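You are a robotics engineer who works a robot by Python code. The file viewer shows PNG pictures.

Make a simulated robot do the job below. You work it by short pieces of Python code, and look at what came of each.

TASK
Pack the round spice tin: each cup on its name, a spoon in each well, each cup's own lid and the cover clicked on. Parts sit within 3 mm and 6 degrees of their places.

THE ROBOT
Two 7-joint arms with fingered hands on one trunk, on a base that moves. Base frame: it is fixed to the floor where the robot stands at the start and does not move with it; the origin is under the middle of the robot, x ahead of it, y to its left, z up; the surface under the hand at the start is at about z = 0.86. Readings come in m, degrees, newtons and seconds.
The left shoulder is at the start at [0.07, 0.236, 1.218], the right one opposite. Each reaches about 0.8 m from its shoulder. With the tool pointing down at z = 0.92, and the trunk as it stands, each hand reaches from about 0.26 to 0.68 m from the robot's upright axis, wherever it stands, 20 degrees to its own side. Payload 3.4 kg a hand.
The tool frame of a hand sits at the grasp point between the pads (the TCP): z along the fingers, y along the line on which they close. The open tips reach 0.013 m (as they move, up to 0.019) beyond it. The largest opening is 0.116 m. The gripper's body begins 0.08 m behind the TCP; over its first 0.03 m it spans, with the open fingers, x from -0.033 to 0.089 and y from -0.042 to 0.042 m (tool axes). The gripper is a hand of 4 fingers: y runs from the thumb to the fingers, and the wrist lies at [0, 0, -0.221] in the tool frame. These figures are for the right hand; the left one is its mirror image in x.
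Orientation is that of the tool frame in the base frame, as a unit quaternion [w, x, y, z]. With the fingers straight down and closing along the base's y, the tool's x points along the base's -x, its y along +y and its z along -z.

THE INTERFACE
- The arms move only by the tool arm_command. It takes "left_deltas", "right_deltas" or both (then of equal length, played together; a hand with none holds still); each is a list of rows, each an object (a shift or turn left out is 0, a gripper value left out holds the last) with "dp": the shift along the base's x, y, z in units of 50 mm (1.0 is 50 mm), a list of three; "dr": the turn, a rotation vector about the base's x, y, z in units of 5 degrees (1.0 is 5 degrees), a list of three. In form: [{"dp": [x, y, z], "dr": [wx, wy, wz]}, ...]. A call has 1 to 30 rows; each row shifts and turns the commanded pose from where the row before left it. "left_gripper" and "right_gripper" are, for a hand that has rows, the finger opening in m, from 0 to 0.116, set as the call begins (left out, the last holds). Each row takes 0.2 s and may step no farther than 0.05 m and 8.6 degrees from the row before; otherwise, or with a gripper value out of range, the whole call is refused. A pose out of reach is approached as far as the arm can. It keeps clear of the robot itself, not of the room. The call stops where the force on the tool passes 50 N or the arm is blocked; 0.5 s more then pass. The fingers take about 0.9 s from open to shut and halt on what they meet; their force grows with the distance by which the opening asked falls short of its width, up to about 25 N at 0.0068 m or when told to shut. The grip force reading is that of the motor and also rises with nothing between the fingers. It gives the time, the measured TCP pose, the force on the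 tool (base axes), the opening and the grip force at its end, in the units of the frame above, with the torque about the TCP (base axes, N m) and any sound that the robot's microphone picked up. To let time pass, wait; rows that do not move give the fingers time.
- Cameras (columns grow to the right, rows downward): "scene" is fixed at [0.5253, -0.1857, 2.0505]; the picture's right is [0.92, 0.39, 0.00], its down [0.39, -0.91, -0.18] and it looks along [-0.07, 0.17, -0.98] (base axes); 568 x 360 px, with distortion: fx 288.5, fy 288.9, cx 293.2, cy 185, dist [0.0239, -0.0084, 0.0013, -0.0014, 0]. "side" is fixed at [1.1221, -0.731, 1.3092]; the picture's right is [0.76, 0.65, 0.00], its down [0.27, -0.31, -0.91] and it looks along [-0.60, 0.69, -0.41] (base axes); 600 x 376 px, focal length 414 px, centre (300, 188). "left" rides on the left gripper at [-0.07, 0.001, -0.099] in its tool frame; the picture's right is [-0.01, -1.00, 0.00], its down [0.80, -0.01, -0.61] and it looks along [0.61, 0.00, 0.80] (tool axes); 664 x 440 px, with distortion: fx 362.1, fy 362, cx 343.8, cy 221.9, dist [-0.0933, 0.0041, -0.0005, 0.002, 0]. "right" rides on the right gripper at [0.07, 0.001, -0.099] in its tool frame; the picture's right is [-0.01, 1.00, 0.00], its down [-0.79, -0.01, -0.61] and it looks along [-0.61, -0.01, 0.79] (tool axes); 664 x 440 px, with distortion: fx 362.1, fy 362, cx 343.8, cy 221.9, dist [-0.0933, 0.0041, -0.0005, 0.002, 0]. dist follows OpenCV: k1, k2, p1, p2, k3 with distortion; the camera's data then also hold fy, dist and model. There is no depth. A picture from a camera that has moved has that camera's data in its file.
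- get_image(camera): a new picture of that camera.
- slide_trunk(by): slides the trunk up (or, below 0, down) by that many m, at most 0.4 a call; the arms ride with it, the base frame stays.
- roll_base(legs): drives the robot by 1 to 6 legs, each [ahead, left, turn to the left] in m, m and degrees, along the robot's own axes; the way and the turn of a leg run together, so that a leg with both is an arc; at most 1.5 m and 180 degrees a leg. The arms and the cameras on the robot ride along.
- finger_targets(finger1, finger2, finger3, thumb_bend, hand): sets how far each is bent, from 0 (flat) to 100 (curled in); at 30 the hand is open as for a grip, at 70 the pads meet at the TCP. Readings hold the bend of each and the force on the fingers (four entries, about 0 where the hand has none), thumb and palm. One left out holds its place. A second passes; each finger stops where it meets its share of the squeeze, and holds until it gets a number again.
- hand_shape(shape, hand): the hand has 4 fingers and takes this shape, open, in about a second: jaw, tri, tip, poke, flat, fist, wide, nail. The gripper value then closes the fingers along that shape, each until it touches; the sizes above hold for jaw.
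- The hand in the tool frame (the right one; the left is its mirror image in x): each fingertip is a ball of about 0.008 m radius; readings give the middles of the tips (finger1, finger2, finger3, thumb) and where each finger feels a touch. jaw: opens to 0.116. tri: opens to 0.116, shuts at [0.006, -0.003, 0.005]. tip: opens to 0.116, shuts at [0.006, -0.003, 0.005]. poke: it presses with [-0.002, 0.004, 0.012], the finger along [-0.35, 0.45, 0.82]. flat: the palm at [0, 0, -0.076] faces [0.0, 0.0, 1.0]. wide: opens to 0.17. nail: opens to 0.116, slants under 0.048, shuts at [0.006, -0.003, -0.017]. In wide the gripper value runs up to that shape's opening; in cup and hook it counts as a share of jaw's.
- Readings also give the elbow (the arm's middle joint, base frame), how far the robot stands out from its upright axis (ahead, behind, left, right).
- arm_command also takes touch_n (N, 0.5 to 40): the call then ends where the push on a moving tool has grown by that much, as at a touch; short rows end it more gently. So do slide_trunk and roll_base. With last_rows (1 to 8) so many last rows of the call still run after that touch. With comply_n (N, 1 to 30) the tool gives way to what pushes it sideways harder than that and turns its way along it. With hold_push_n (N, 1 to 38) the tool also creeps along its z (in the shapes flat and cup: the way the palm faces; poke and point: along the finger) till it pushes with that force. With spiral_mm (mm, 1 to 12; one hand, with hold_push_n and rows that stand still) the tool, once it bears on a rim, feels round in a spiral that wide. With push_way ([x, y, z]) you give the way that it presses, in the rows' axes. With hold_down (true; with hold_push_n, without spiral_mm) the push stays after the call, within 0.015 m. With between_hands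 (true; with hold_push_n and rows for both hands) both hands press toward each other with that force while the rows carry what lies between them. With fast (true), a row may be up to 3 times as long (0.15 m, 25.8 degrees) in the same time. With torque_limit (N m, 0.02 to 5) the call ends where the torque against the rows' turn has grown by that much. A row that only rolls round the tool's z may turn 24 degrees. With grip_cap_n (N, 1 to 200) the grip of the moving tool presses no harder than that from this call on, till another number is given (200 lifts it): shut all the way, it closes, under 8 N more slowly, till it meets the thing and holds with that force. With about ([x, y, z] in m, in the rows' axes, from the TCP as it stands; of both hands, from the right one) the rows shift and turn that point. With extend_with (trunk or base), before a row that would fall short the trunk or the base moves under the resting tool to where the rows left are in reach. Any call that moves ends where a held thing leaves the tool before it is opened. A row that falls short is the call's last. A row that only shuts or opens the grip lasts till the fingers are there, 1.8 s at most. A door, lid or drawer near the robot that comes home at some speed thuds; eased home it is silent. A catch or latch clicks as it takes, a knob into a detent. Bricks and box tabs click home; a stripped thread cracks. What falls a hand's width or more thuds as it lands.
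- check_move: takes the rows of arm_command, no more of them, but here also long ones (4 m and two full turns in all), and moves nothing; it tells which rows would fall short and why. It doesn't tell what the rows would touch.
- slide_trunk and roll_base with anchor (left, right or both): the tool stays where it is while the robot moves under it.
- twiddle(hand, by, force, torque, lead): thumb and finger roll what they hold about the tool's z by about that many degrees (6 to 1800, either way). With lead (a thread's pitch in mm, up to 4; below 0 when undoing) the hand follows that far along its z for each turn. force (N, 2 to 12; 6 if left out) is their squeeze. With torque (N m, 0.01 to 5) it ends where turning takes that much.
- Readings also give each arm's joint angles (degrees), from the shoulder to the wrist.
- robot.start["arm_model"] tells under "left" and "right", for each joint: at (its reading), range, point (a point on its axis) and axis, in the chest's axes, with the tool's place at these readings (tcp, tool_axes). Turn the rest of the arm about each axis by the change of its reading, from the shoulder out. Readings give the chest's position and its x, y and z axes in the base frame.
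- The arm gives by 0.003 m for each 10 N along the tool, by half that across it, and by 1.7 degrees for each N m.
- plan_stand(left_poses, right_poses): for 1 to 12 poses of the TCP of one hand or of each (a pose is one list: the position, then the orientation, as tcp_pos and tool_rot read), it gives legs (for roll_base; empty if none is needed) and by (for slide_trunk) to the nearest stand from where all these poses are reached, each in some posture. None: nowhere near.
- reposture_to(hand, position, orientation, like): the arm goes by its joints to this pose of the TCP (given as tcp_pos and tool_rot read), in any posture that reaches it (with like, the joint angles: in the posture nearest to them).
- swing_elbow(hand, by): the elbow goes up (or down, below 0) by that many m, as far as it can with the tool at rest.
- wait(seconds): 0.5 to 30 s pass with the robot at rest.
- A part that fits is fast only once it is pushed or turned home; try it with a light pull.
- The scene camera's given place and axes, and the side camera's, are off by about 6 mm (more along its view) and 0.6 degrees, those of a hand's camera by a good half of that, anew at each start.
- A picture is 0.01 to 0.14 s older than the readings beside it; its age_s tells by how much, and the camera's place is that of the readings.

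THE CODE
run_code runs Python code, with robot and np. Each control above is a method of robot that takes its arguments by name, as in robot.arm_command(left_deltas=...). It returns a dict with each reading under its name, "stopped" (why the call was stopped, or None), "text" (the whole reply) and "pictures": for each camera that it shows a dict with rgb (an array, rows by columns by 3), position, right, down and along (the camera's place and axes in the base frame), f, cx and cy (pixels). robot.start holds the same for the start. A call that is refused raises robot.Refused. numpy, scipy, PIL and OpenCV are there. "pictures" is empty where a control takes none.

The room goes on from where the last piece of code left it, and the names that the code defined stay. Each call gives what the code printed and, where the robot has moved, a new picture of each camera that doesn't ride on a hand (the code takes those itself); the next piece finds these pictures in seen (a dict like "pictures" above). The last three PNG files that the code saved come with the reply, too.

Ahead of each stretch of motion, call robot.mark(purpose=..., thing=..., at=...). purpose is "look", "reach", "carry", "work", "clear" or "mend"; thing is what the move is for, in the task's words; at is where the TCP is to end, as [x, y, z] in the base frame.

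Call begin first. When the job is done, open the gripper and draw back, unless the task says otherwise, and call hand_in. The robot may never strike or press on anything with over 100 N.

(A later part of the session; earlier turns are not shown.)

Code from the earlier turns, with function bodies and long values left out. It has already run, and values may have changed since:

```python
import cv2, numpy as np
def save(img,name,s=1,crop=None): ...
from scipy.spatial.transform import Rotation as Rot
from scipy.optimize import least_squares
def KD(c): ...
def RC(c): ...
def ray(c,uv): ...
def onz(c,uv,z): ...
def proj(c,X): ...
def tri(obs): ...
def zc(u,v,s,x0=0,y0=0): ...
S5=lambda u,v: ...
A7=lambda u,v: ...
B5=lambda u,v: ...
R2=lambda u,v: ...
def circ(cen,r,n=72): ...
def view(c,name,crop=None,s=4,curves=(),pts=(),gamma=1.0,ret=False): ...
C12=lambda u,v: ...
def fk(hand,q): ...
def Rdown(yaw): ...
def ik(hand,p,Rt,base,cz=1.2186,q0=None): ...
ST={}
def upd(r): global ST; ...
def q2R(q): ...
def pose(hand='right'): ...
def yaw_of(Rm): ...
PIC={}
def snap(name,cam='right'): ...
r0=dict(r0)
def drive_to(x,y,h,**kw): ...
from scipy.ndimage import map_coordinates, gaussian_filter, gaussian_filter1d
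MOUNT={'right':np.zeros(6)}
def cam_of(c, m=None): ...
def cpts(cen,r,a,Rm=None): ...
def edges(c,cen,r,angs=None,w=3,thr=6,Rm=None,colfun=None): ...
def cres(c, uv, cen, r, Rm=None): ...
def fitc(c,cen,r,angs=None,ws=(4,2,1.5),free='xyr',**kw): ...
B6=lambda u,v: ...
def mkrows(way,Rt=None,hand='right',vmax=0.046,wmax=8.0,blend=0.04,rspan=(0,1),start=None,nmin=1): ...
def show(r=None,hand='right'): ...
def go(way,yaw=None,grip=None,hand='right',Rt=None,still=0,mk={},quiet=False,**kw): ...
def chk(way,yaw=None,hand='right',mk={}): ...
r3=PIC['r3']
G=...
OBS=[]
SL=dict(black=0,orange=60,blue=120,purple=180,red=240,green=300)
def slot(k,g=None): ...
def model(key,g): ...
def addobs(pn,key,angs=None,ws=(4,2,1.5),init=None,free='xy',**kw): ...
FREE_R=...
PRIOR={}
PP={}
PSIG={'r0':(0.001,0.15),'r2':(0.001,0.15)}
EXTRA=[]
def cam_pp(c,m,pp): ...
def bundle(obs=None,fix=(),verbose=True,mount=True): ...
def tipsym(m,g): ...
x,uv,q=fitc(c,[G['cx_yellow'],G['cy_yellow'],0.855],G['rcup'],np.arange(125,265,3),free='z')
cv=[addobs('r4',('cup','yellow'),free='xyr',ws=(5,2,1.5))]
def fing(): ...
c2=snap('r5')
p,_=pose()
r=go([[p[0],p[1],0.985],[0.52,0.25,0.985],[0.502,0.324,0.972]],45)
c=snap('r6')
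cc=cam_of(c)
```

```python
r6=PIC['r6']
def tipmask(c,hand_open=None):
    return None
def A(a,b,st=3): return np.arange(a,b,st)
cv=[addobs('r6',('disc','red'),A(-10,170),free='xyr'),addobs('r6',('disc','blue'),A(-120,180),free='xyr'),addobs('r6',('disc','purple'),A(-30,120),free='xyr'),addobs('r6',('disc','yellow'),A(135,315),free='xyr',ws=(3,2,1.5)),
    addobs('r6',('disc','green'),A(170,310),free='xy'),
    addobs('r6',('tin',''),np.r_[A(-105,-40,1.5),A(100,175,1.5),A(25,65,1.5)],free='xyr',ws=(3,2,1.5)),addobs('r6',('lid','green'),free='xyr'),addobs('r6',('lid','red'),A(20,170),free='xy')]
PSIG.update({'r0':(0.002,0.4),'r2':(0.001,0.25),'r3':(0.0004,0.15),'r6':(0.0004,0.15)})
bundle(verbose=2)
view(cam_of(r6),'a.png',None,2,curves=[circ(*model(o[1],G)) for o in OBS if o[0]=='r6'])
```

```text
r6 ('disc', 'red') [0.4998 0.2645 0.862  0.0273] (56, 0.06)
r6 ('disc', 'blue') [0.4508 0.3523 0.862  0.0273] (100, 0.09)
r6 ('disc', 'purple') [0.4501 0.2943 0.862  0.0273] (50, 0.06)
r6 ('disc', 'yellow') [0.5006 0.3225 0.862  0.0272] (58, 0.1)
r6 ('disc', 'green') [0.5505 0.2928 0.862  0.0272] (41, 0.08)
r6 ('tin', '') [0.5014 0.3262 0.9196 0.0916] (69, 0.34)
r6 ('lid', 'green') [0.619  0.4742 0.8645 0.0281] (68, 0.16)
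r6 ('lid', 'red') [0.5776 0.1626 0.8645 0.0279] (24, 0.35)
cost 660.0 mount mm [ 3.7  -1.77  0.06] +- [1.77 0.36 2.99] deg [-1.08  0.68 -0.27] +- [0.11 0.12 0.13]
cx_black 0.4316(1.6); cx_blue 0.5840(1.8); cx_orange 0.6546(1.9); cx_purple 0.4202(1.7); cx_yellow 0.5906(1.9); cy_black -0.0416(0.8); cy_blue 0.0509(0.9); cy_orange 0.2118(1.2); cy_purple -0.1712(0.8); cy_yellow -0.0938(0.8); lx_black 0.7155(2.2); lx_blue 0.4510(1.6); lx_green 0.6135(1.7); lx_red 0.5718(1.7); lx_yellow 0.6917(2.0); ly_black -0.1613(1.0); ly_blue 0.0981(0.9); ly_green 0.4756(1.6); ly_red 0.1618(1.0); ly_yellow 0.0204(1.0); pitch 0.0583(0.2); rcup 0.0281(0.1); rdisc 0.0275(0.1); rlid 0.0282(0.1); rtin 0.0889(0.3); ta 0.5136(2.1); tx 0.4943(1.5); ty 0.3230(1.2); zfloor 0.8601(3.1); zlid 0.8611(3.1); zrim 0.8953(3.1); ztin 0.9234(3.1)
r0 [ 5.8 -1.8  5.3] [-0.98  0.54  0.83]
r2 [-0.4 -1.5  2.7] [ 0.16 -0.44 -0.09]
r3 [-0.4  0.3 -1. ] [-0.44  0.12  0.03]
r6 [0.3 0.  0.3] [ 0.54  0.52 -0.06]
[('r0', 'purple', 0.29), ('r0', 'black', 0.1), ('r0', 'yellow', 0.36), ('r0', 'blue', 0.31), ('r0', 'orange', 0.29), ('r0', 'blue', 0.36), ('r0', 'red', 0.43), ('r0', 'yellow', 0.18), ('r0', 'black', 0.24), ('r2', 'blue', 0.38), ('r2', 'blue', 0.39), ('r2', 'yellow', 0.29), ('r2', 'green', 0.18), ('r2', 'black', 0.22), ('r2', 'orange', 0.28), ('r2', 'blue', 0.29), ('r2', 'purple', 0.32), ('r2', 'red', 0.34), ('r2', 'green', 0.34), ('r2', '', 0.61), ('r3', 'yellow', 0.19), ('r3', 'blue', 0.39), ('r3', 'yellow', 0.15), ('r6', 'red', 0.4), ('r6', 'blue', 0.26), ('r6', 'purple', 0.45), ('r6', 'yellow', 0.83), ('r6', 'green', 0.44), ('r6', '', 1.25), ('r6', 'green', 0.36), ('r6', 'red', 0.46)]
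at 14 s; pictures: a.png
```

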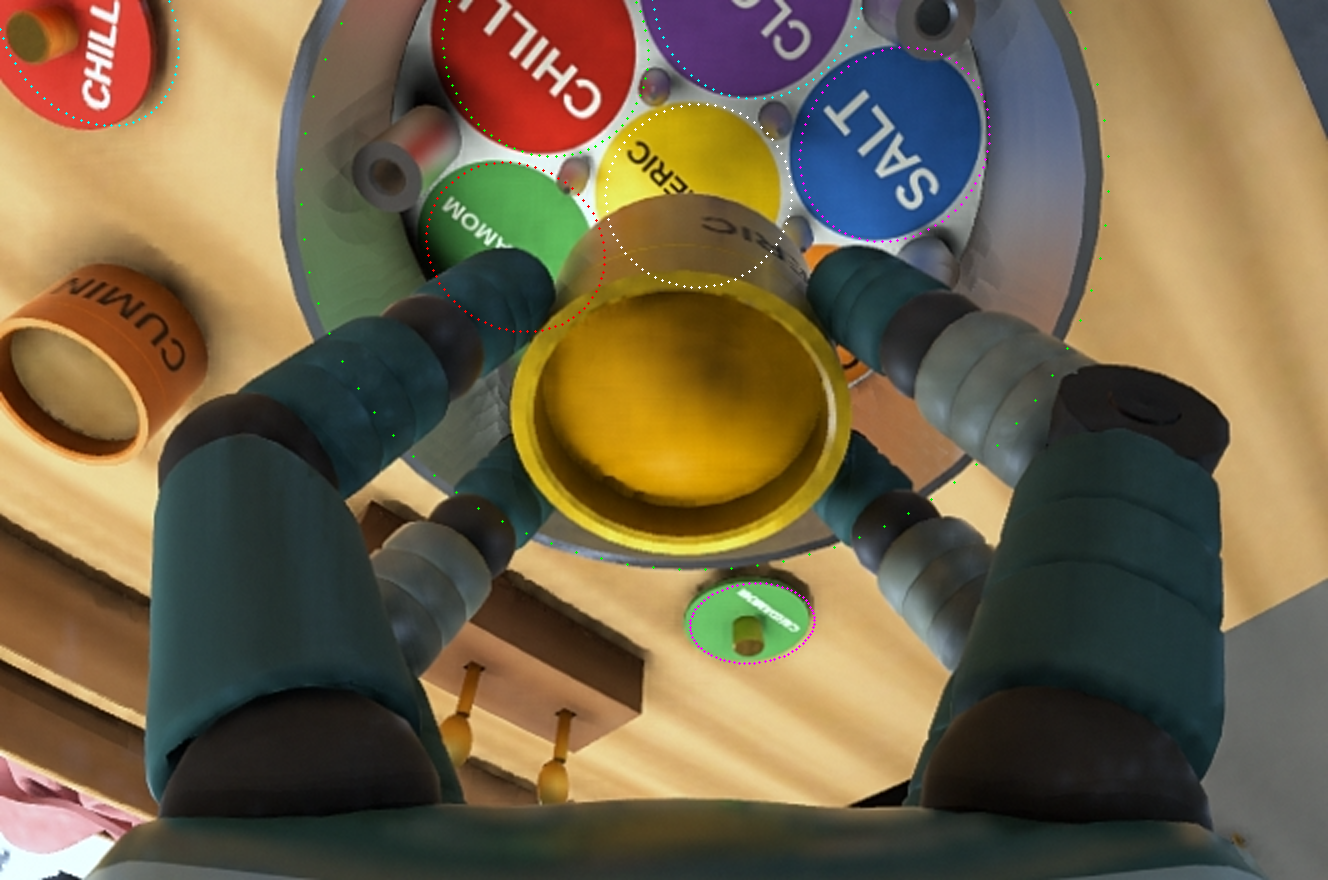

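```python
MOUNT['right']=np.array([0.0009,0,0,-0.0038,0.0009,-0.0014]); PP.clear()
G.update(tx=0.5006,ty=0.3228,ztin=0.922,rtin=0.091,zfloor=0.862,zlid=0.8645,zrim=0.8967)
notwood=lambda im:(im[...,2]-im[...,0])
cv=[addobs('r6',('tin',''),np.r_[A(-105,-45,1.5),A(105,175,1.5),A(28,62,1.5)],free='xyr',ws=(7,3,1.5),colfun=notwood)]
OBS[:]=[o for o in OBS if not(o[0]=='r6' and o[1]==('lid','red'))]
cv+=[addobs('r6',('lid','red'),A(20,170),init=onz(cam_of(r6),R2(72,40),0.8645),ws=(8,3,1.5),colfun=lambda im:im[...,0]-1.5*im[...,1])]
view(cam_of(r6),'a.png',None,2,curves=cv)
bundle(verbose=2)
```

```text
r6 ('tin', '') [0.5011 0.323  0.922  0.0917] (83, 0.15)
r6 ('lid', 'red') [0.5817 0.1588 0.8645 0.0282] (40, 0.14)
cost 139.3 mount mm [-1.37 -0.14 -0.02] +- [1.77 0.35 2.99] deg [-0.33 -0.01 -0.04] +- [0.11 0.12 0.13]
cx_black 0.4391(1.6); cx_blue 0.5934(1.8); cx_orange 0.6673(1.9); cx_purple 0.4261(1.7); cx_yellow 0.5983(1.9); cy_black -0.0380(0.8); cy_blue 0.0521(0.9); cy_orange 0.2128(1.2); cy_purple -0.1662(0.8); cy_yellow -0.0919(0.8); lx_black 0.7226(2.2); lx_blue 0.4594(1.6); lx_green 0.6187(1.7); lx_red 0.5824(1.7); lx_yellow 0.7010(2.0); ly_black -0.1611(1.0); ly_blue 0.1004(0.9); ly_green 0.4750(1.6); ly_red 0.1620(1.0); ly_yellow 0.0209(1.0); pitch 0.0575(0.2); rcup 0.0281(0.1); rdisc 0.0270(0.1); rlid 0.0279(0.1); rtin 0.0901(0.3); ta 0.5137(2.1); tx 0.5016(1.5); ty 0.3241(1.2); zfloor 0.8636(3.1); zlid 0.8658(3.1); zrim 0.8979(3.1); ztin 0.9245(3.1)
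r0 [3.7 0.8 2.5] [-0.12  0.31  0.38]
r2 [ 0.1 -0.7  0.5] [ 0.06 -0.12  0.2 ]
r3 [-0.1 -0.   0.1] [ 0.13 -0.03 -0.32]
r6 [-0.   0.1 -0.3] [-0.07  0.03  0.21]
[('r0', 'purple', 0.29), ('r0', 'black', 0.1), ('r0', 'yellow', 0.38), ('r0', 'blue', 0.29), ('r0', 'orange', 0.33), ('r0', 'blue', 0.12), ('r0', 'red', 0.19), ('r0', 'yellow', 0.15), ('r0', 'black', 0.27), ('r2', 'blue', 0.33), ('r2', 'blue', 0.11), ('r2', 'yellow', 0.13), ('r2', 'green', 0.18), ('r2', 'black', 0.17), ('r2', 'orange', 0.21), ('r2', 'blue', 0.2), ('r2', 'purple', 0.16), ('r2', 'red', 0.21), ('r2', 'green', 0.21), ('r2', '', 0.17), ('r3', 'yellow', 0.11), ('r3', 'blue', 0.36), ('r3', 'yellow', 0.11), ('r6', 'red', 0.08), ('r6', 'blue', 0.11), ('r6', 'purple', 0.07), ('r6', 'yellow', 0.13), ('r6', 'green', 0.09), ('r6', 'green', 0.16), ('r6', '', 0.16), ('r6', 'red', 0.14)]
at 14 s; pictures: a.png
```

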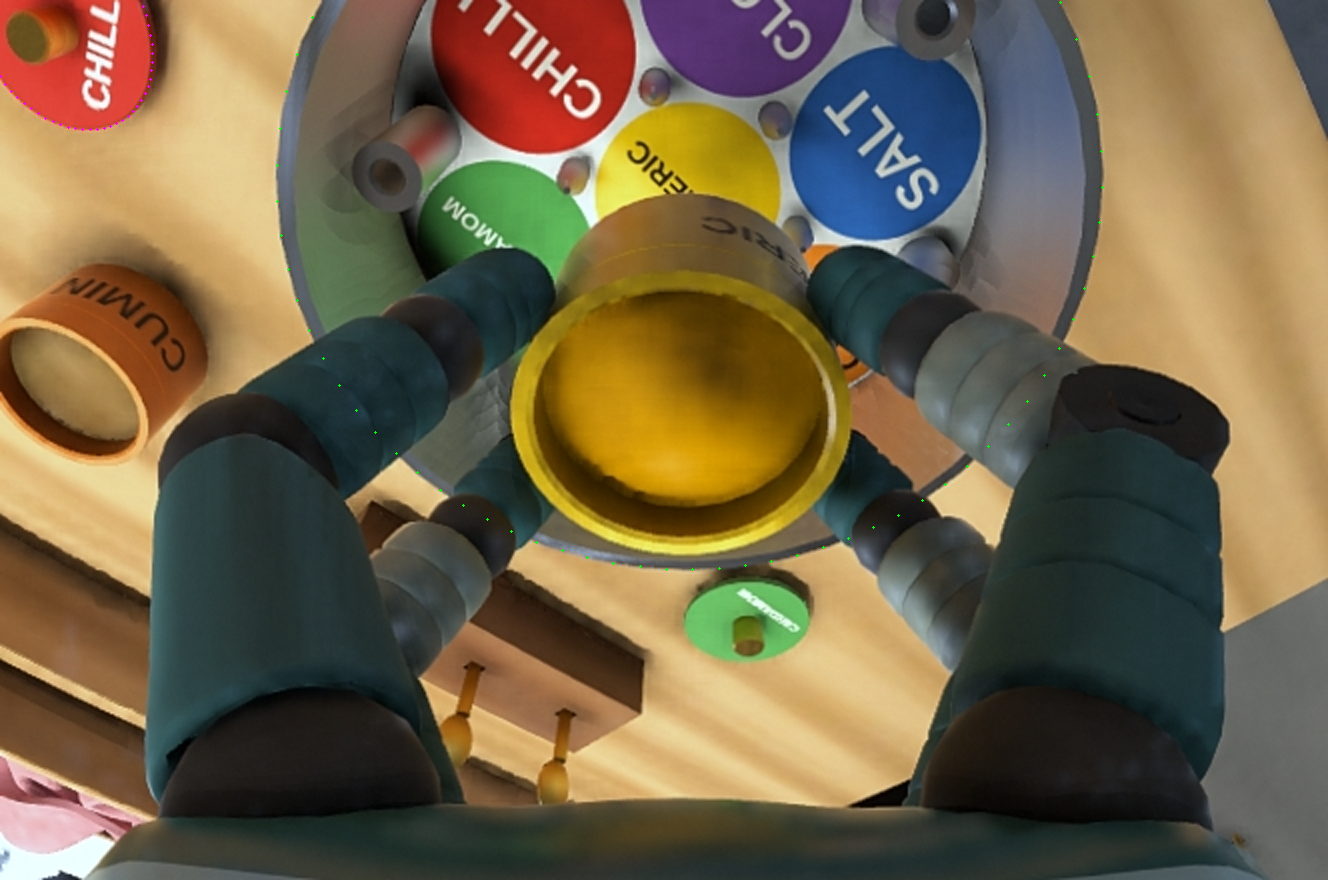

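```python
def tiltR(t): return Rot.from_rotvec([t[0],t[1],0]).as_matrix()
def fitbody(c,cen,parts,free=(0,1,2,3,4),ws=(4,2.5,1.5,1.2),tilt0=(0,0),tsig=3.0,zsig=None,mask=None):
    x=np.r_[cen,tilt0].astype(float); free=list(free); z0=x[2]
    for w in ws:
        Rm=tiltR(x[3:]); d=np.array(c['position'])-x[:3]; a0=np.degrees(np.arctan2(d[1],d[0]))
        E=[edges(c,x[:3]+Rm@[0,0,p[1]],p[0],a0+np.array(p[2]),min(w,p[4]) if len(p)>4 else w,Rm=Rm,colfun=p[3] if len(p)>3 else None,thr=3) for p in parts]
        if mask is not None: E=[e[mask(e)] if len(e) else e for e in E]
        def f(y,split=False):
            z=x.copy(); z[free]=y; Rm=tiltR(z[3:])
            o=[cres(c,e,z[:3]+Rm@[0,0,p[1]],p[0],Rm) if len(e) else np.zeros(0) for e,p in zip(E,parts)]
            if split: return o
            o.append(np.degrees(z[3:]-tilt0)/tsig*0.3)
            if zsig: o.append([(z[2]-z0)/zsig*0.3])
            return np.concatenate(o)
        s=least_squares(f,x[free],loss='cauchy',f_scale=0.35,x_scale=np.array([1e-3,1e-3,1e-3,1e-2,1e-2])[free]); x[free]=s.x
    o=f(s.x,True); Rm=tiltR(x[3:])
    q=[(int((np.abs(e)<0.7).sum()),len(p[2]),round(float(np.median(e)),2) if len(e) else None) for e,p in zip(o,parts)]
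    cv=[cpts(x[:3]+Rm@[0,0,p[1]],p[0],a0+np.array(p[2]),Rm) for p in parts]
    return dict(top=x[:3],R=Rm,tilt=x[3:],q=q,cv=cv,E=[e[np.abs(k)<0.7] for e,k in zip(E,o)])
HC=0.038
CUP=[(0.0281,0,A(-180,180,4)),(0.0245,0,A(-70,70,4)),(0.0281,-HC,A(-55,55,3))]
for pn,z in (('r3',None),('r4',None),('r5',None),('r6',0)):
    c=cam_of(PIC[pn]); p=PIC[pn]['tcp']
    init=np.array([0.5975,-0.092,0.898]) if z is None else p+[0,0,0.004]
    b=fitbody(c,init,CUP,ws=(6,4,2.5,1.5,1.2))
    print(pn,b['top'],np.degrees(b['tilt']).round(2),b['q'],'in tool',(PIC[pn]['Rt'].T@(b['top']-p)*1e3).round(1))
    if pn in('r5','r6'): view(c,'a.png' if pn=='r5' else 'b.png',(240,80,440,290),5,curves=b['cv'])
bot=b['top']+b['R']@[0,0,-HC]; print('bottom',bot)
```

```text
r3 [ 0.5982 -0.0919  0.8978] [ 0.24 -0.26] [(90, 90, -0.09), (35, 35, 0.29), (36, 37, 0.01)] in tool [-7.1  4.5 58.4]
r4 [ 0.5973 -0.0915  0.897 ] [0.05 0.1 ] [(89, 90, -0.01), (5, 35, 0.7), (37, 37, -0.0)] in tool [-1.5 -1.3 -3.1]
r5 [ 0.5962 -0.0916  0.8972] [0.32 0.44] [(88, 90, -0.0), (9, 35, 0.58), (37, 37, -0.0)] in tool [-0.6 -1.2 -3.3]
r6 [0.5034 0.3235 0.9766] [ 2.19 -0.52] [(88, 90, -0.01), (10, 35, 0.81), (35, 37, -0.01)] in tool [-1.7 -2.5 -3.4]
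bottom [0.5037 0.3249 0.9387]
at 14 s; pictures: a.png, b.png
```

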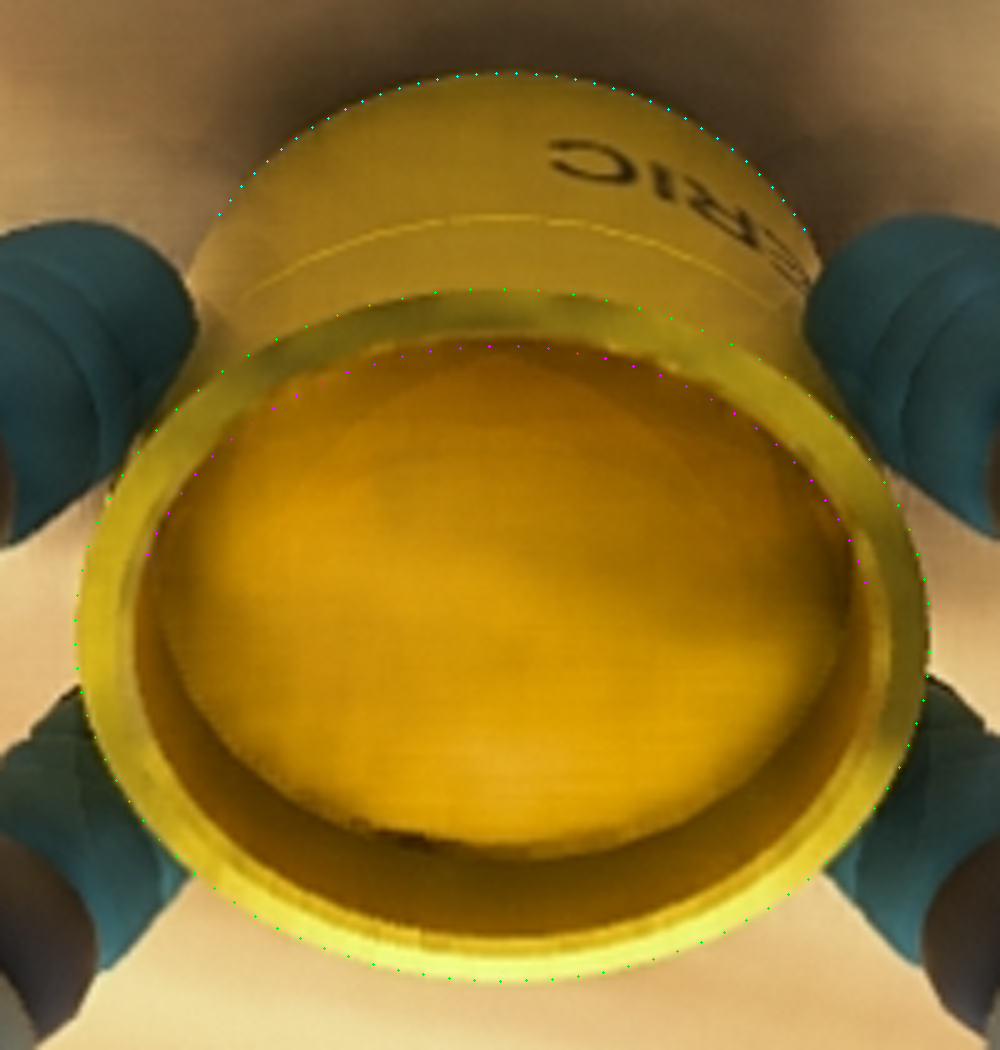

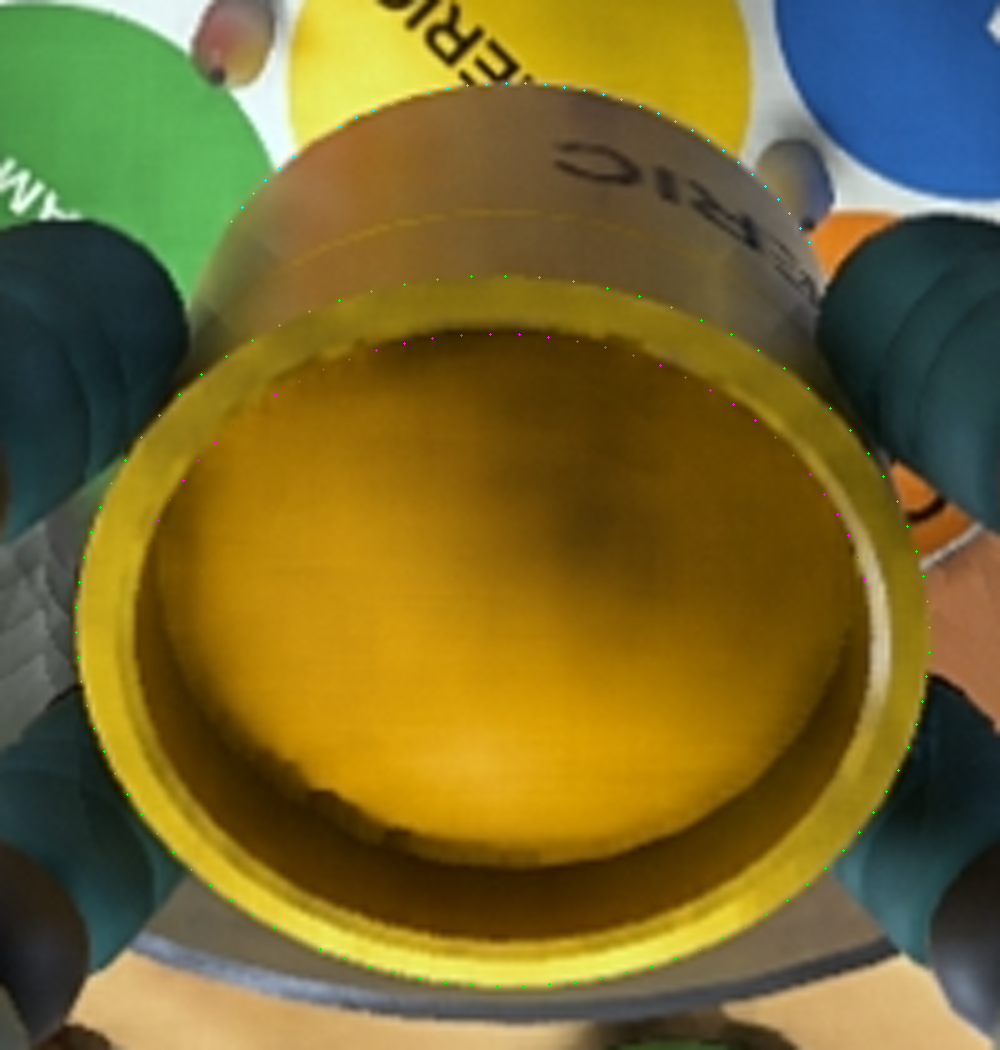

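```python
CUP=[(0.0281,0,A(-180,180,4)),(0.0247,0,A(-70,70,4)),(0.0281,-HC,A(-55,55,3))]
_p0=np.array(robot.start['right_tcp_pos']);_R0=q2R(robot.start['right_tool_rot'])
NOMp=_R0.T@(r0['position']-_p0); NOMR=_R0.T@RC(r0); print(NOMp,NOMR)
CUR={}
def tool_from(c):
    Rt=RC(c)@NOMR.T; return np.array(c['position'])-Rt@NOMp,Rt
def snap(name,cam='right'):
    prev=None
    for i in range(6):
        c=dict(robot.get_image(camera=cam)['pictures'][cam])
        if cam!='right': break
        if prev is not None and np.linalg.norm(c['position']-prev)<0.00012: break
        prev=c['position']
    if cam=='right':
        c['tcp'],c['Rt']=tool_from(c); c['tips']=np.array(ST['right_fingertips']); CUR['pose']=(c['tcp'],c['Rt']); CUR['t']=ST['time_s']
    PIC[name]=c; return c
def pose(hand='right'):
    if hand=='right' and CUR.get('t')==ST['time_s']: return CUR['pose']
    return np.array(ST[hand+'_tcp_pos']),q2R(ST[hand+'_tool_rot'])
for n in ('r2','r3','r4','r5','r6'):
    a,b=tool_from(PIC[n]); print(n,(a-PIC[n]['tcp'])*1e3,np.degrees(Rot.from_matrix(b@PIC[n]['Rt'].T).as_rotvec())); PIC[n]['tcp'],PIC[n]['Rt']=a,b
c=snap('r7'); print(c['tcp'],c['position']-r6['position'])
cc=cam_of(c); b=fitbody(cc,c['tcp']+[0,0,0.004],CUP,ws=(6,4,2.5,1.5,1.2)); print(b['top'],np.degrees(b['tilt']),b['q'],c['Rt'].T@(b['top']-c['tcp']))
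x,uv,q=fitc(cc,np.r_[slot('yellow'),G['zfloor']],G['rdisc'],A(135,315),ws=(3,2,1.5),free='xy'); print(x,q)
def place_pose(c,b,ref,target,dyaw=0):
    # tool pose that makes the held body upright with its point ref (world now) at target
    Rc=Rot.from_euler('z',dyaw,degrees=True).as_matrix()@b['R'].T
    return np.array(target)+Rc@(c['tcp']-ref),Rc@c['Rt']
bot=b['top']+b['R']@[0,0,-HC]
pt,Rt=place_pose(c,b,bot,[x[0],x[1],G['zfloor']+0.018]); print(pt)
r=go([pt+[0,0,0.03],pt],Rt=Rt,mk=dict(vmax=0.02,rspan=(0,0.6)))
c=snap('r8'); cc=cam_of(c); print(c['tcp'])
b=fitbody(cc,c['tcp']+c['Rt']@[-0.001,-0.001,-0.0034],CUP); print(b['top'],np.degrees(b['tilt']),b['q'])
cv=[addobs('r8',('disc','red'),A(20,170),free='xy'),addobs('r8',('disc','blue'),A(-120,100),free='xy'),addobs('r8',('disc','purple'),A(-30,110),free='xy')]
print([slot(k) for k in('red','blue','purple')])
view(cc,'a.png',None,2,curves=b['cv']+cv)
```

```text
[ 0.0697 -0.0018 -0.0998] [[-0.0089 -0.7949 -0.6067]
 [ 1.     -0.0082 -0.004 ]
 [-0.0017 -0.6067  0.7949]]
r2 [-0.4539  1.2064  1.4866] [-0.2796  0.0606 -0.1152]
r3 [-0.5782  2.2496  1.2704] [-0.1038 -0.0854 -0.1009]
r4 [-2.5568  1.2095 -0.2376] [-0.1036 -0.111  -0.0273]
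r5 [-2.5766  1.2202 -0.2818] [-0.1116 -0.0431 -0.0287]
r6 [-1.078  -0.1903  0.0719] [ 0.0686 -0.1053 -0.1102]
[0.4993 0.3239 0.9733] [0. 0. 0.]
[0.5004 0.324  0.9746] [ 2.4356 -0.595 ] [(32, 90, 0.01), (18, 35, 0.03), (11, 37, 0.09)] [-0.0008 -0.0007 -0.0014]
[0.5019 0.324  0.8636 0.027 ] (58, 0.09)
[0.5008 0.3239 0.9183]
t 15.4 p [0.5041 0.323  0.9151] yaw 44.6 tilt [-0.64 -2.37] F [-0.9, 0.1, -1.4] open 0.0419 grip 5.0 stop None
   >> ["right joints allow a turn about the tool's z of: [220.0, -120.0]"]
[0.5022 0.3225 0.9181]
[0.504  0.3228 0.9188] [-0.5787 -3.9996] [(35, 90, -0.07), (14, 35, 0.18), (33, 37, -0.03)]
r8 ('disc', 'red') [0.5009 0.266  0.8636 0.027 ] (50, 0.12)
r8 ('disc', 'blue') [0.452  0.3531 0.8636 0.027 ] (31, 0.14)
r8 ('disc', 'purple') [0.4515 0.2956 0.8636 0.027 ] (47, 0.17)
[array([0.501 , 0.2666]), array([0.4521, 0.3533]), array([0.4515, 0.2958])]
at 15 s; pictures: scene, side, a.png
```

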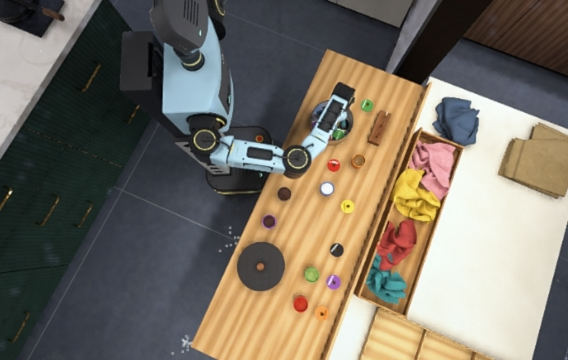

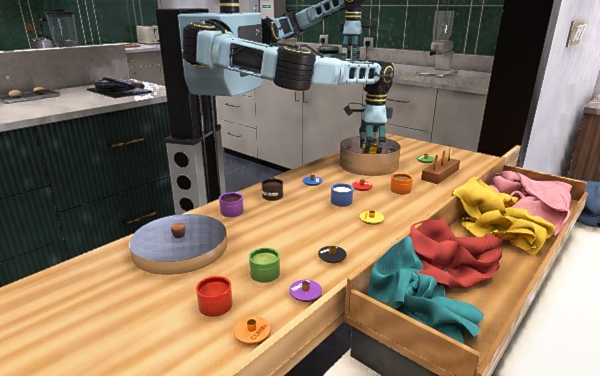

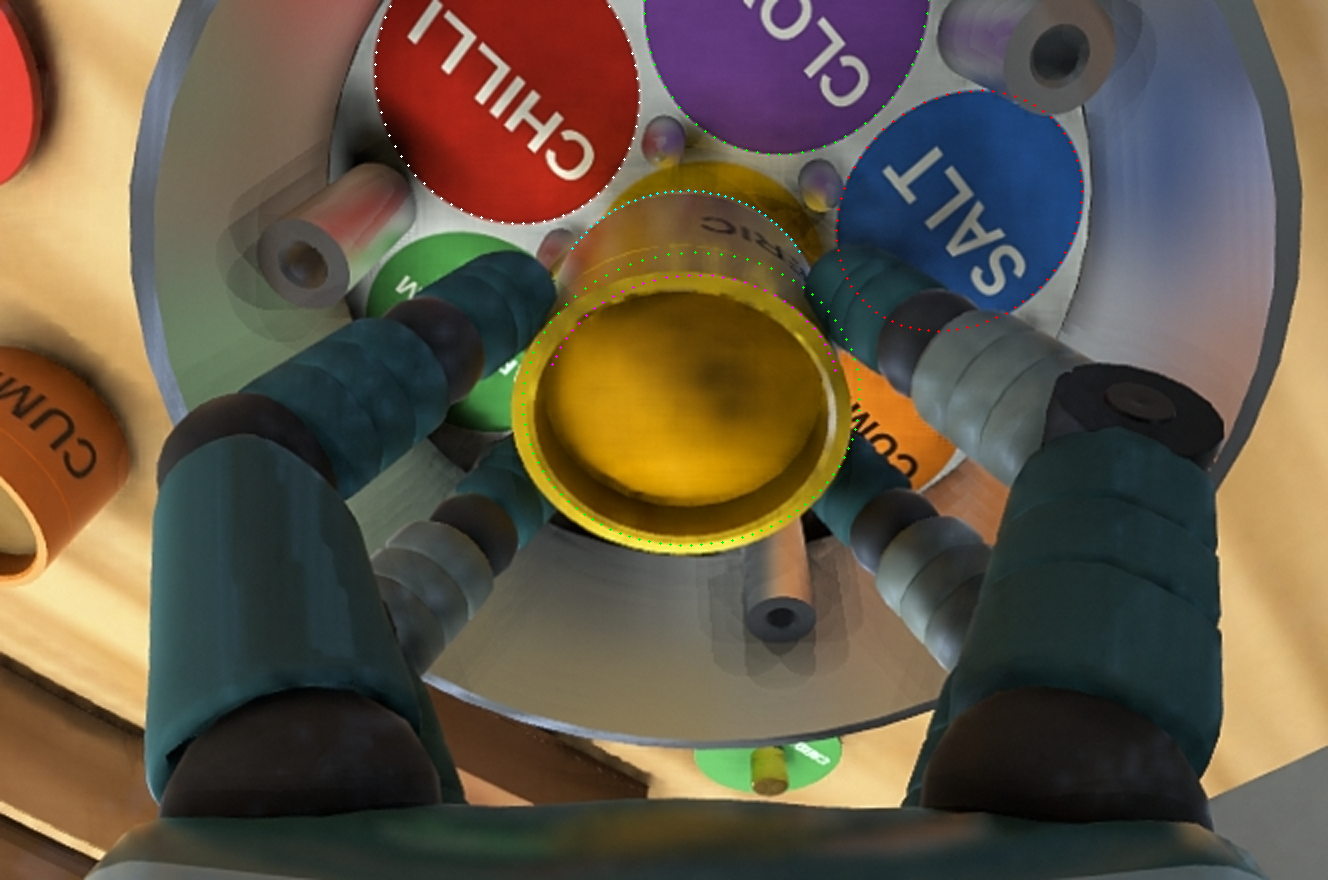

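```python
NOMp=np.array([0.07,0.001,-0.099])
_Rs=[]
NOMR=Rot.from_rotvec(np.radians([0,0,0])).as_matrix()@NOMR
# refine the nominal rotation with the mean of the readings seen so far (tool frame offsets)
_off=[(-0.1038,-0.0854,-0.1009),(-0.1036,-0.111,-0.0273),(0.0686,-0.1053,-0.1102),(0,0,0)]
_m=np.mean([PIC[n]['Rt'].T@np.radians(o) for n,o in zip(('r3','r4','r6','r0'),_off)],0)
NOMR=Rot.from_rotvec(_m).as_matrix()@NOMR; print(NOMR)
for n,c in PIC.items():
    if 'Rt' in c: c['tcp'],c['Rt']=tool_from(c)
r0=PIC['r0'];r2=PIC['r2'];r3=PIC['r3'];r6=PIC['r6']
CUR['pose']=(PIC['r8']['tcp'],PIC['r8']['Rt'])
def gradmaps(c,sig=0.8):
    im=gaussian_filter(np.sqrt(c['rgb'].astype(float))*16,(sig,sig,0)); return np.gradient(im,axis=1),np.gradient(im,axis=0)
def coarse(c,cen,parts,rng=(0.004,0.004,0.004),st=0.0006,tilt=(0,0),top=6,cap=12):
    gx,gy=gradmaps(c); Rm=tiltR(tilt); d=np.array(c['position'])-cen; a0=np.degrees(np.arctan2(d[1],d[0]))
    X=np.vstack([cpts(np.array(cen)+Rm@[0,0,p[1]],p[0],a0+np.array(p[2]),Rm) for p in parts])
    X2=np.vstack([cpts(np.array(cen)+Rm@[0,0,p[1]],p[0],a0+np.array(p[2])+1,Rm) for p in parts])
    u=proj(c,X); t=proj(c,X2)-u; n=np.c_[t[:,1],-t[:,0]]; n/=np.linalg.norm(n,axis=1,keepdims=True)
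    J=np.stack([(proj(c,X+e*1e-3)-proj(c,X-e*1e-3))/2e-3 for e in np.eye(3)],2)
    g=np.stack(np.meshgrid(*[np.arange(-r,r+1e-9,st) if r>0 else [0.] for r in rng],indexing='ij'),-1).reshape(-1,3)
    U=u[None]+np.einsum('pij,gj->gpi',J,g); H,W=gx.shape[:2]
    ok=(U[...,0]>1)&(U[...,0]<W-2)&(U[...,1]>1)&(U[...,1]<H-2)
    v=0
    for ch in range(3):
        co=[U[...,1].ravel(),U[...,0].ravel()]
        v=v+(map_coordinates(gx[...,ch],co,order=1).reshape(ok.shape)*n[:,0]+map_coordinates(gy[...,ch],co,order=1).reshape(ok.shape)*n[:,1])**2
    s=(np.minimum(np.sqrt(v),cap)*ok).mean(1); out=[]
    for i in np.argsort(-s):
        if all(np.linalg.norm(g[i]-o)>0.0012 for o in out): out.append(g[i])
        if len(out)>=top: break
    return [np.array(cen)+o for o in out]
def fitbest(c,cen,parts,rng=(0.004,0.004,0.004),tilt=(0,0),top=5,**kw):
    best=None
    for c0 in coarse(c,np.array(cen,float),parts,rng,tilt=tilt,top=top):
        b=fitbody(c,c0,parts,tilt0=np.array(tilt,float),**{'ws':(3,2,1.5,1.2),**kw}); b['n']=sum(q[0] for q in b['q']); b['frac']=b['n']/sum(q[1] for q in b['q'])
        if best is None or b['n']>best['n']: best=b
    return best
OBS.append(OBS.pop(0))
PSIG.update({'r8':(0.0004,0.15)})
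bundle(verbose=2)
c=PIC['r8']; cc=cam_of(c)
b=fitbest(cc,c['tcp']+[0,0,0.003],CUP); print(b['top'],np.degrees(b['tilt']),b['q'],c['Rt'].T@(b['top']-c['tcp']))
bot=b['top']+b['R']@[0,0,-HC]; print('bot',bot)
cp=cam_pp(c,MOUNT['right'],PP['r8']); b2=fitbest(cp,c['tcp']+[0,0,0.003],CUP); print('bot (aligned)',b2['top']+b2['R']@[0,0,-HC],slot('yellow'))
view(cc,'a.png',(200,30,480,330),4,curves=b['cv'])
```

```text
[[-0.01   -0.7942 -0.6076]
 [ 1.     -0.0083 -0.0056]
 [-0.0006 -0.6076  0.7942]]
cost 144.6 mount mm [-1.71 -0.39 -0.44] +- [1.7  0.33 2.95] deg [-0.31 -0.01 -0.05] +- [0.1  0.11 0.12]
cx_black 0.4396(1.6); cx_blue 0.5937(1.7); cx_orange 0.6676(1.8); cx_purple 0.4265(1.7); cx_yellow 0.5987(1.8); cy_black -0.0381(0.8); cy_blue 0.0519(0.9); cy_orange 0.2124(1.2); cy_purple -0.1663(0.8); cy_yellow -0.0921(0.8); lx_black 0.7228(2.1); lx_blue 0.4598(1.5); lx_green 0.6191(1.6); lx_red 0.5827(1.6); lx_yellow 0.7012(2.0); ly_black -0.1612(1.0); ly_blue 0.1002(0.9); ly_green 0.4745(1.6); ly_red 0.1617(1.0); ly_yellow 0.0206(1.0); pitch 0.0574(0.2); rcup 0.0280(0.1); rdisc 0.0270(0.1); rlid 0.0279(0.1); rtin 0.0900(0.3); ta 0.5131(2.0); tx 0.5019(1.4); ty 0.3237(1.2); zfloor 0.8646(3.0); zlid 0.8665(3.0); zrim 0.8986(3.0); ztin 0.9254(3.0)
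r0 [3.9 1.1 2.5] [-0.12  0.31  0.35]
r2 [ 0.3 -0.7  0.5] [ 0.07 -0.11  0.16]
r3 [-0.2 -0.   0.1] [ 0.16 -0.03 -0.33]
r6 [-0.1 -0.1  0. ] [-0.09  0.04  0.16]
r8 [ 0.   0.2 -0.3] [-0.01 -0.03  0.08]
[('r0', 'black', 0.1), ('r0', 'yellow', 0.38), ('r0', 'blue', 0.29), ('r0', 'orange', 0.33), ('r0', 'blue', 0.12), ('r0', 'red', 0.19), ('r0', 'yellow', 0.15), ('r0', 'black', 0.27), ('r2', 'blue', 0.33), ('r2', 'blue', 0.11), ('r2', 'yellow', 0.13), ('r2', 'green', 0.18), ('r2', 'black', 0.17), ('r2', 'orange', 0.21), ('r2', 'blue', 0.2), ('r2', 'purple', 0.16), ('r2', 'red', 0.21), ('r2', 'green', 0.21), ('r2', '', 0.17), ('r3', 'yellow', 0.11), ('r3', 'blue', 0.36), ('r3', 'yellow', 0.11), ('r6', 'red', 0.09), ('r6', 'blue', 0.11), ('r6', 'purple', 0.07), ('r6', 'yellow', 0.13), ('r6', 'green', 0.09), ('r6', 'green', 0.16), ('r6', '', 0.16), ('r6', 'red', 0.14), ('r8', 'red', 0.1), ('r8', 'blue', 0.11), ('r8', 'purple', 0.1), ('r0', 'purple', 0.29)]
[0.5067 0.3223 0.9219] [-0.5316  0.5222] [(89, 90, -0.07), (22, 35, 0.46), (35, 37, 0.06)] [-0.0027 -0.0008 -0.0031]
bot [0.5063 0.3219 0.8839]
bot (aligned) [0.5063 0.3222 0.8836] [0.5019 0.3237]
at 15 s; pictures: a.png
```

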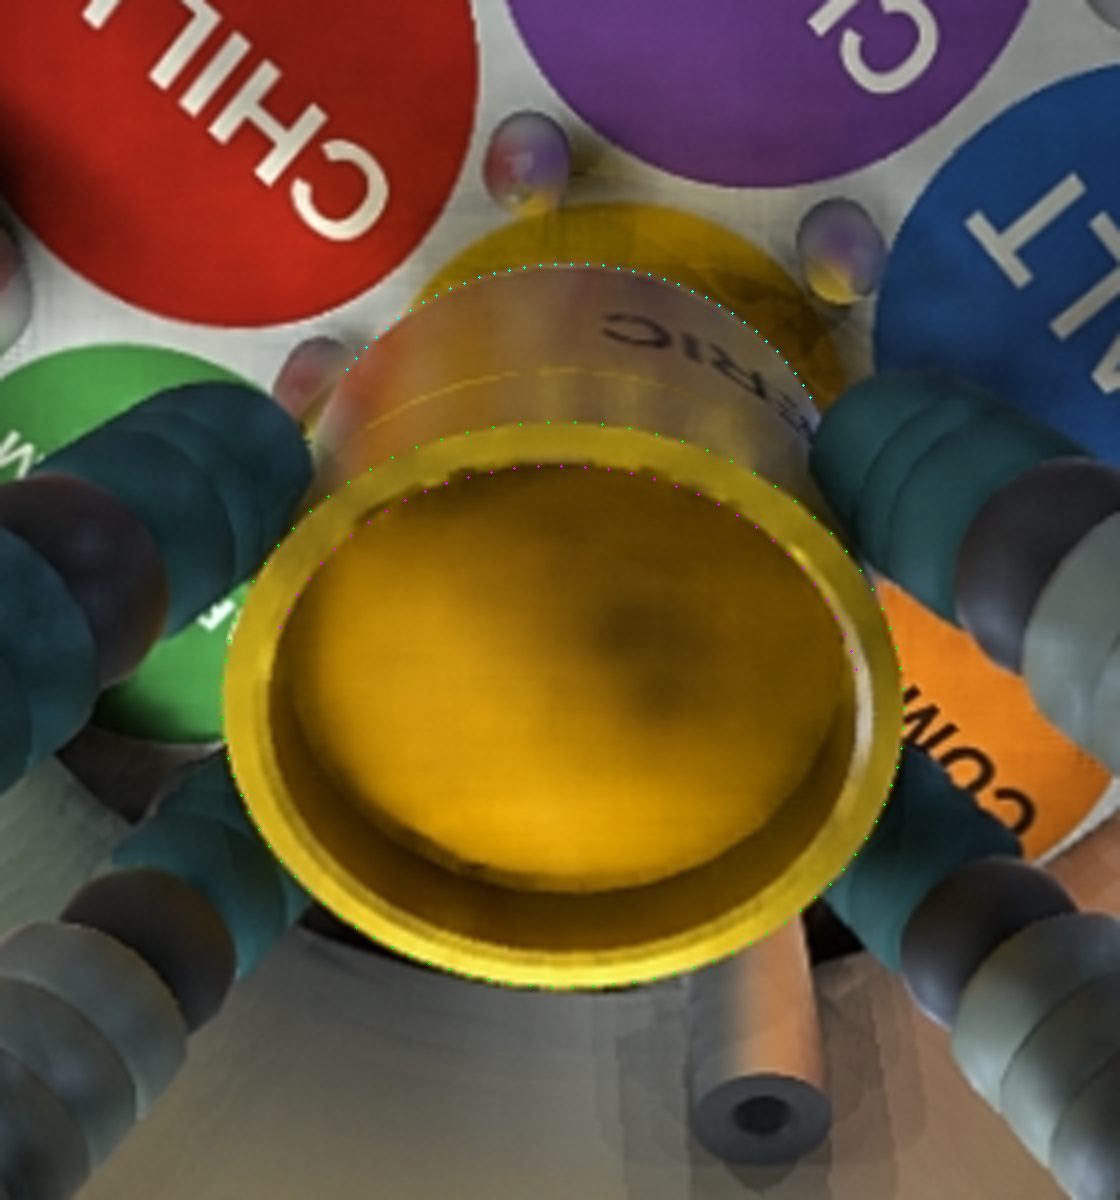

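```python
CUP=[(0.0280,0,A(-180,180,4)),(0.0248,0,A(-70,70,4)),(0.0280,-HC,A(-55,55,3))]
p,Rt=pose(); d=slot('yellow')-(b2['top']+b2['R']@[0,0,-HC])[:2]
r=go([p+[d[0],d[1],-0.003],p+[d[0],d[1],-0.0215]],mk=dict(vmax=0.005,blend=0.003),touch_n=3)
c=snap('r9'); cc=cam_of(c); print(c['tcp']); fing()
b=fitbest(cc,c['tcp']+c['Rt']@[-0.0027,-0.0008,-0.0031],CUP); print(b['top'],np.degrees(b['tilt']),b['q'],c['Rt'].T@(b['top']-c['tcp']))
cv=[addobs('r9',('disc','red'),A(20,170),free='xy'),addobs('r9',('disc','purple'),A(-30,110),free='xy')]
view(cc,'a.png',None,2,curves=b['cv']+cv)
```

```text
t 17.3 p [0.4991 0.3256 0.8984] yaw 44.6 tilt [-0.64 -2.37] F [-0.1, 0.0, -1.4] open 0.042 grip 4.0 stop stopped in row 6 (right hand): the force on the tool changed by as much as was asked; the commanded pose now lies on the row's line, as far along as the tool got
   >> ["right joints allow a turn about the tool's z of: [220.0, -120.0]", "stopped in row 6 (right hand): the force on the tool changed by as much as was asked; the commanded pose now lies on the row's line, as far along as the tool got"]
[0.4999 0.3247 0.9004]
tips [[0.0194, 0.0279, 0.0041], [-0.019, 0.0289, 0.004], [-0.0186, -0.0288, 0.0033], [0.0195, -0.0291, 0.0041]] bend [56.0, 56.0, 55.0, 56.0] ff [2.5, 3.1, 3.3, 0.0, 1.5, 0.0] [('right_touch', [[0.0138, 0.0232, 0.0037], [-0.0163, 0.0238, 0.0026], [-0.0158, -0.0242, 0.0041], [0.014, -0.0236, 0.004]])]
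[0.5022 0.3259 0.9044] [-0.1694  0.1107] [(88, 90, -0.01), (24, 35, -0.0), (27, 37, 0.19)] [-0.0023 -0.0009 -0.0041]
r9 ('disc', 'red') [0.5013 0.2674 0.8646 0.027 ] (40, 0.07)
r9 ('disc', 'purple') [0.452  0.2968 0.8646 0.027 ] (47, 0.11)
at 17 s; pictures: scene, side, a.png
```

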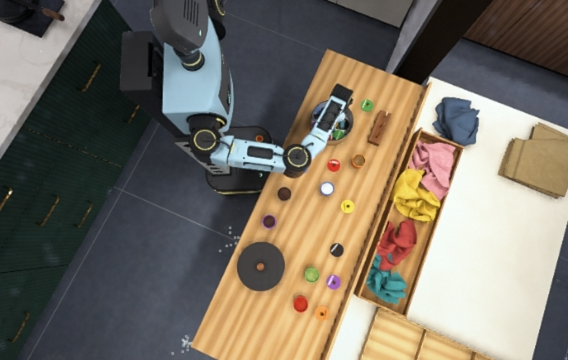

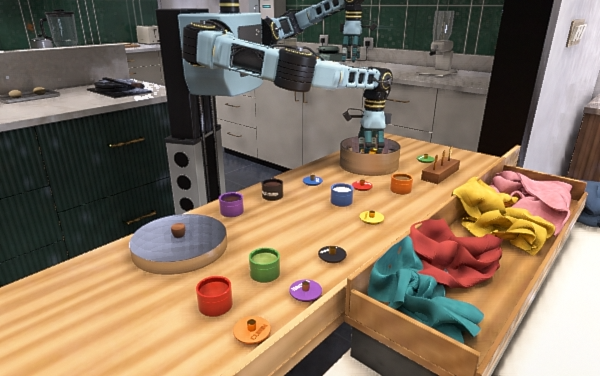

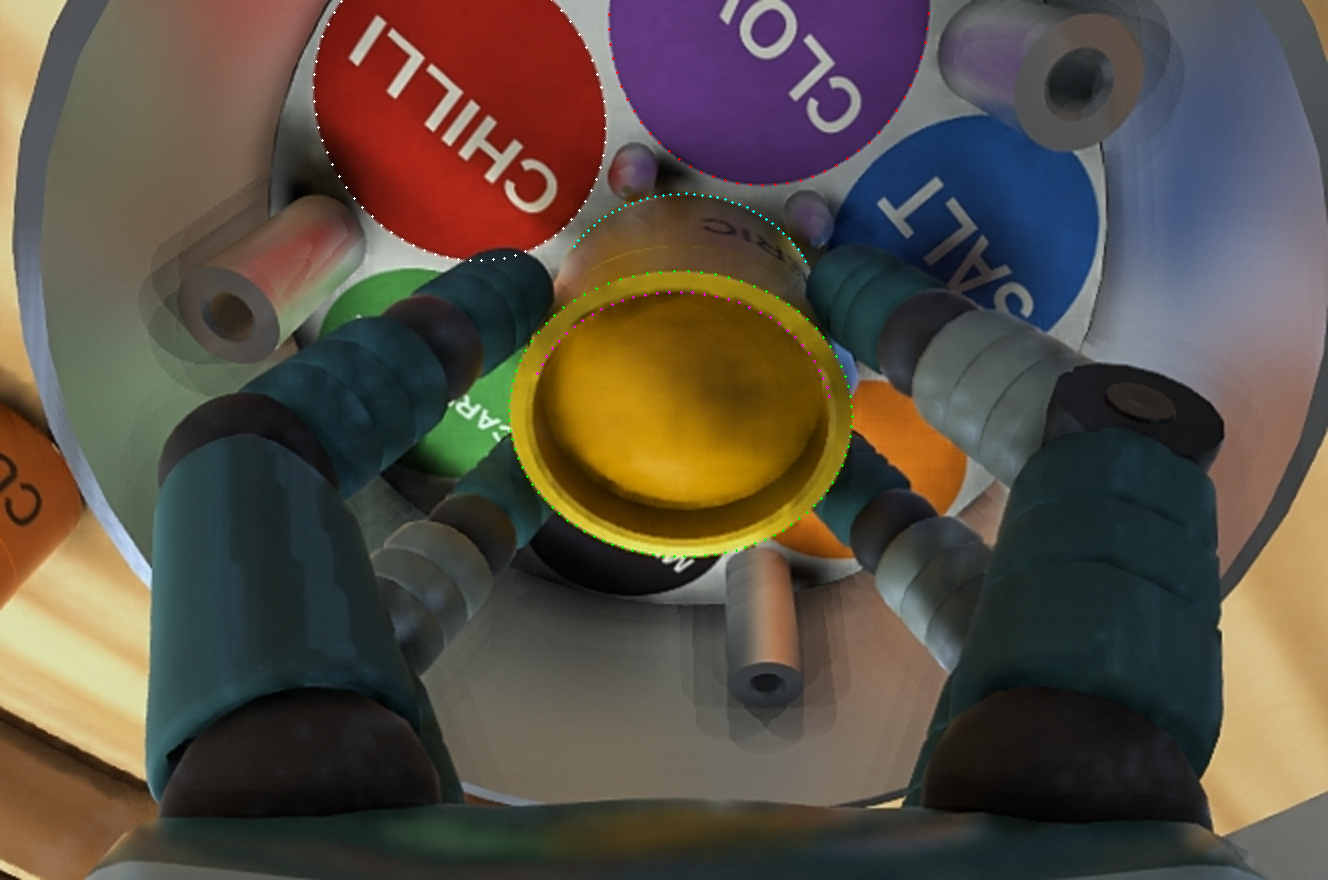

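```python
def cupxy(k): return np.array([G['cx_'+k],G['cy_'+k]])
def lidxy(k): return np.array([G['lx_'+k],G['ly_'+k]])
def tcp_for(xy,z,yaw,ex): return np.r_[xy,z]-Rdown(yaw)@[ex,0,0]
p,Rt=pose()
tg=tcp_for(cupxy('purple'),0.945,29,0.019)
way=[[p[0],p[1],0.975],[0.47,0.05,0.98],tg]
chk(way,29)
robot.mark(purpose='clear',thing='the turmeric cup',at=[p[0],p[1],0.975])
r=upd(robot.arm_command(right_deltas=[dict(dp=[0,0,0])]*2,right_gripper=0.076)); show()
robot.mark(purpose='reach',thing='the clove cup',at=tg.tolist())
CUR['t']=ST['time_s']
r=go(way,29,mk=dict(rspan=(0.15,1))); print(ST['right_joint angles'])
c=snap('r10'); cc=cam_of(c); print(c['tcp'],tg)
b=fitbest(cc,np.r_[cupxy('purple'),G['zrim']],CUP,rng=(0.006,0.006,0.002)); print(b['top'],np.degrees(b['tilt']),b['q'])
view(cc,'a.png',None,2,curves=b['cv'])
```

```text
14 every row is in reach
right fingertips at the last pose, as now bent (base frame): [[0.412, -0.142, 0.939], [0.445, -0.123, 0.939], [0.473, -0.174, 0.939], [0.44, -0.192, 0.939]]
t 18.7 p [0.4991 0.3256 0.8987] yaw 44.5 tilt [-0.64 -2.37] F [-0.2, 0.4, -0.2] open 0.0753 grip 0.0 stop None
t 22.7 p [ 0.4432 -0.1588  0.9421] yaw 29.0 tilt [ 0.03 -0.11] F [0.6, 0.2, -0.1] open 0.0756 grip 0.0 stop None
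   >> ["right joints allow a turn about the tool's z of: [250.0, -90.0]"]
[82.5, 121.6, -97.0, 131.2, 84.0, -77.4, -83.3]
[ 0.4425 -0.1596  0.9419] [ 0.4431 -0.1571  0.945 ]
[ 0.425  -0.1629  0.8972] [-0.1777  0.3008] [(90, 90, 0.09), (28, 35, -0.35), (28, 37, -0.02)]
at 23 s; pictures: scene, side, a.png
```

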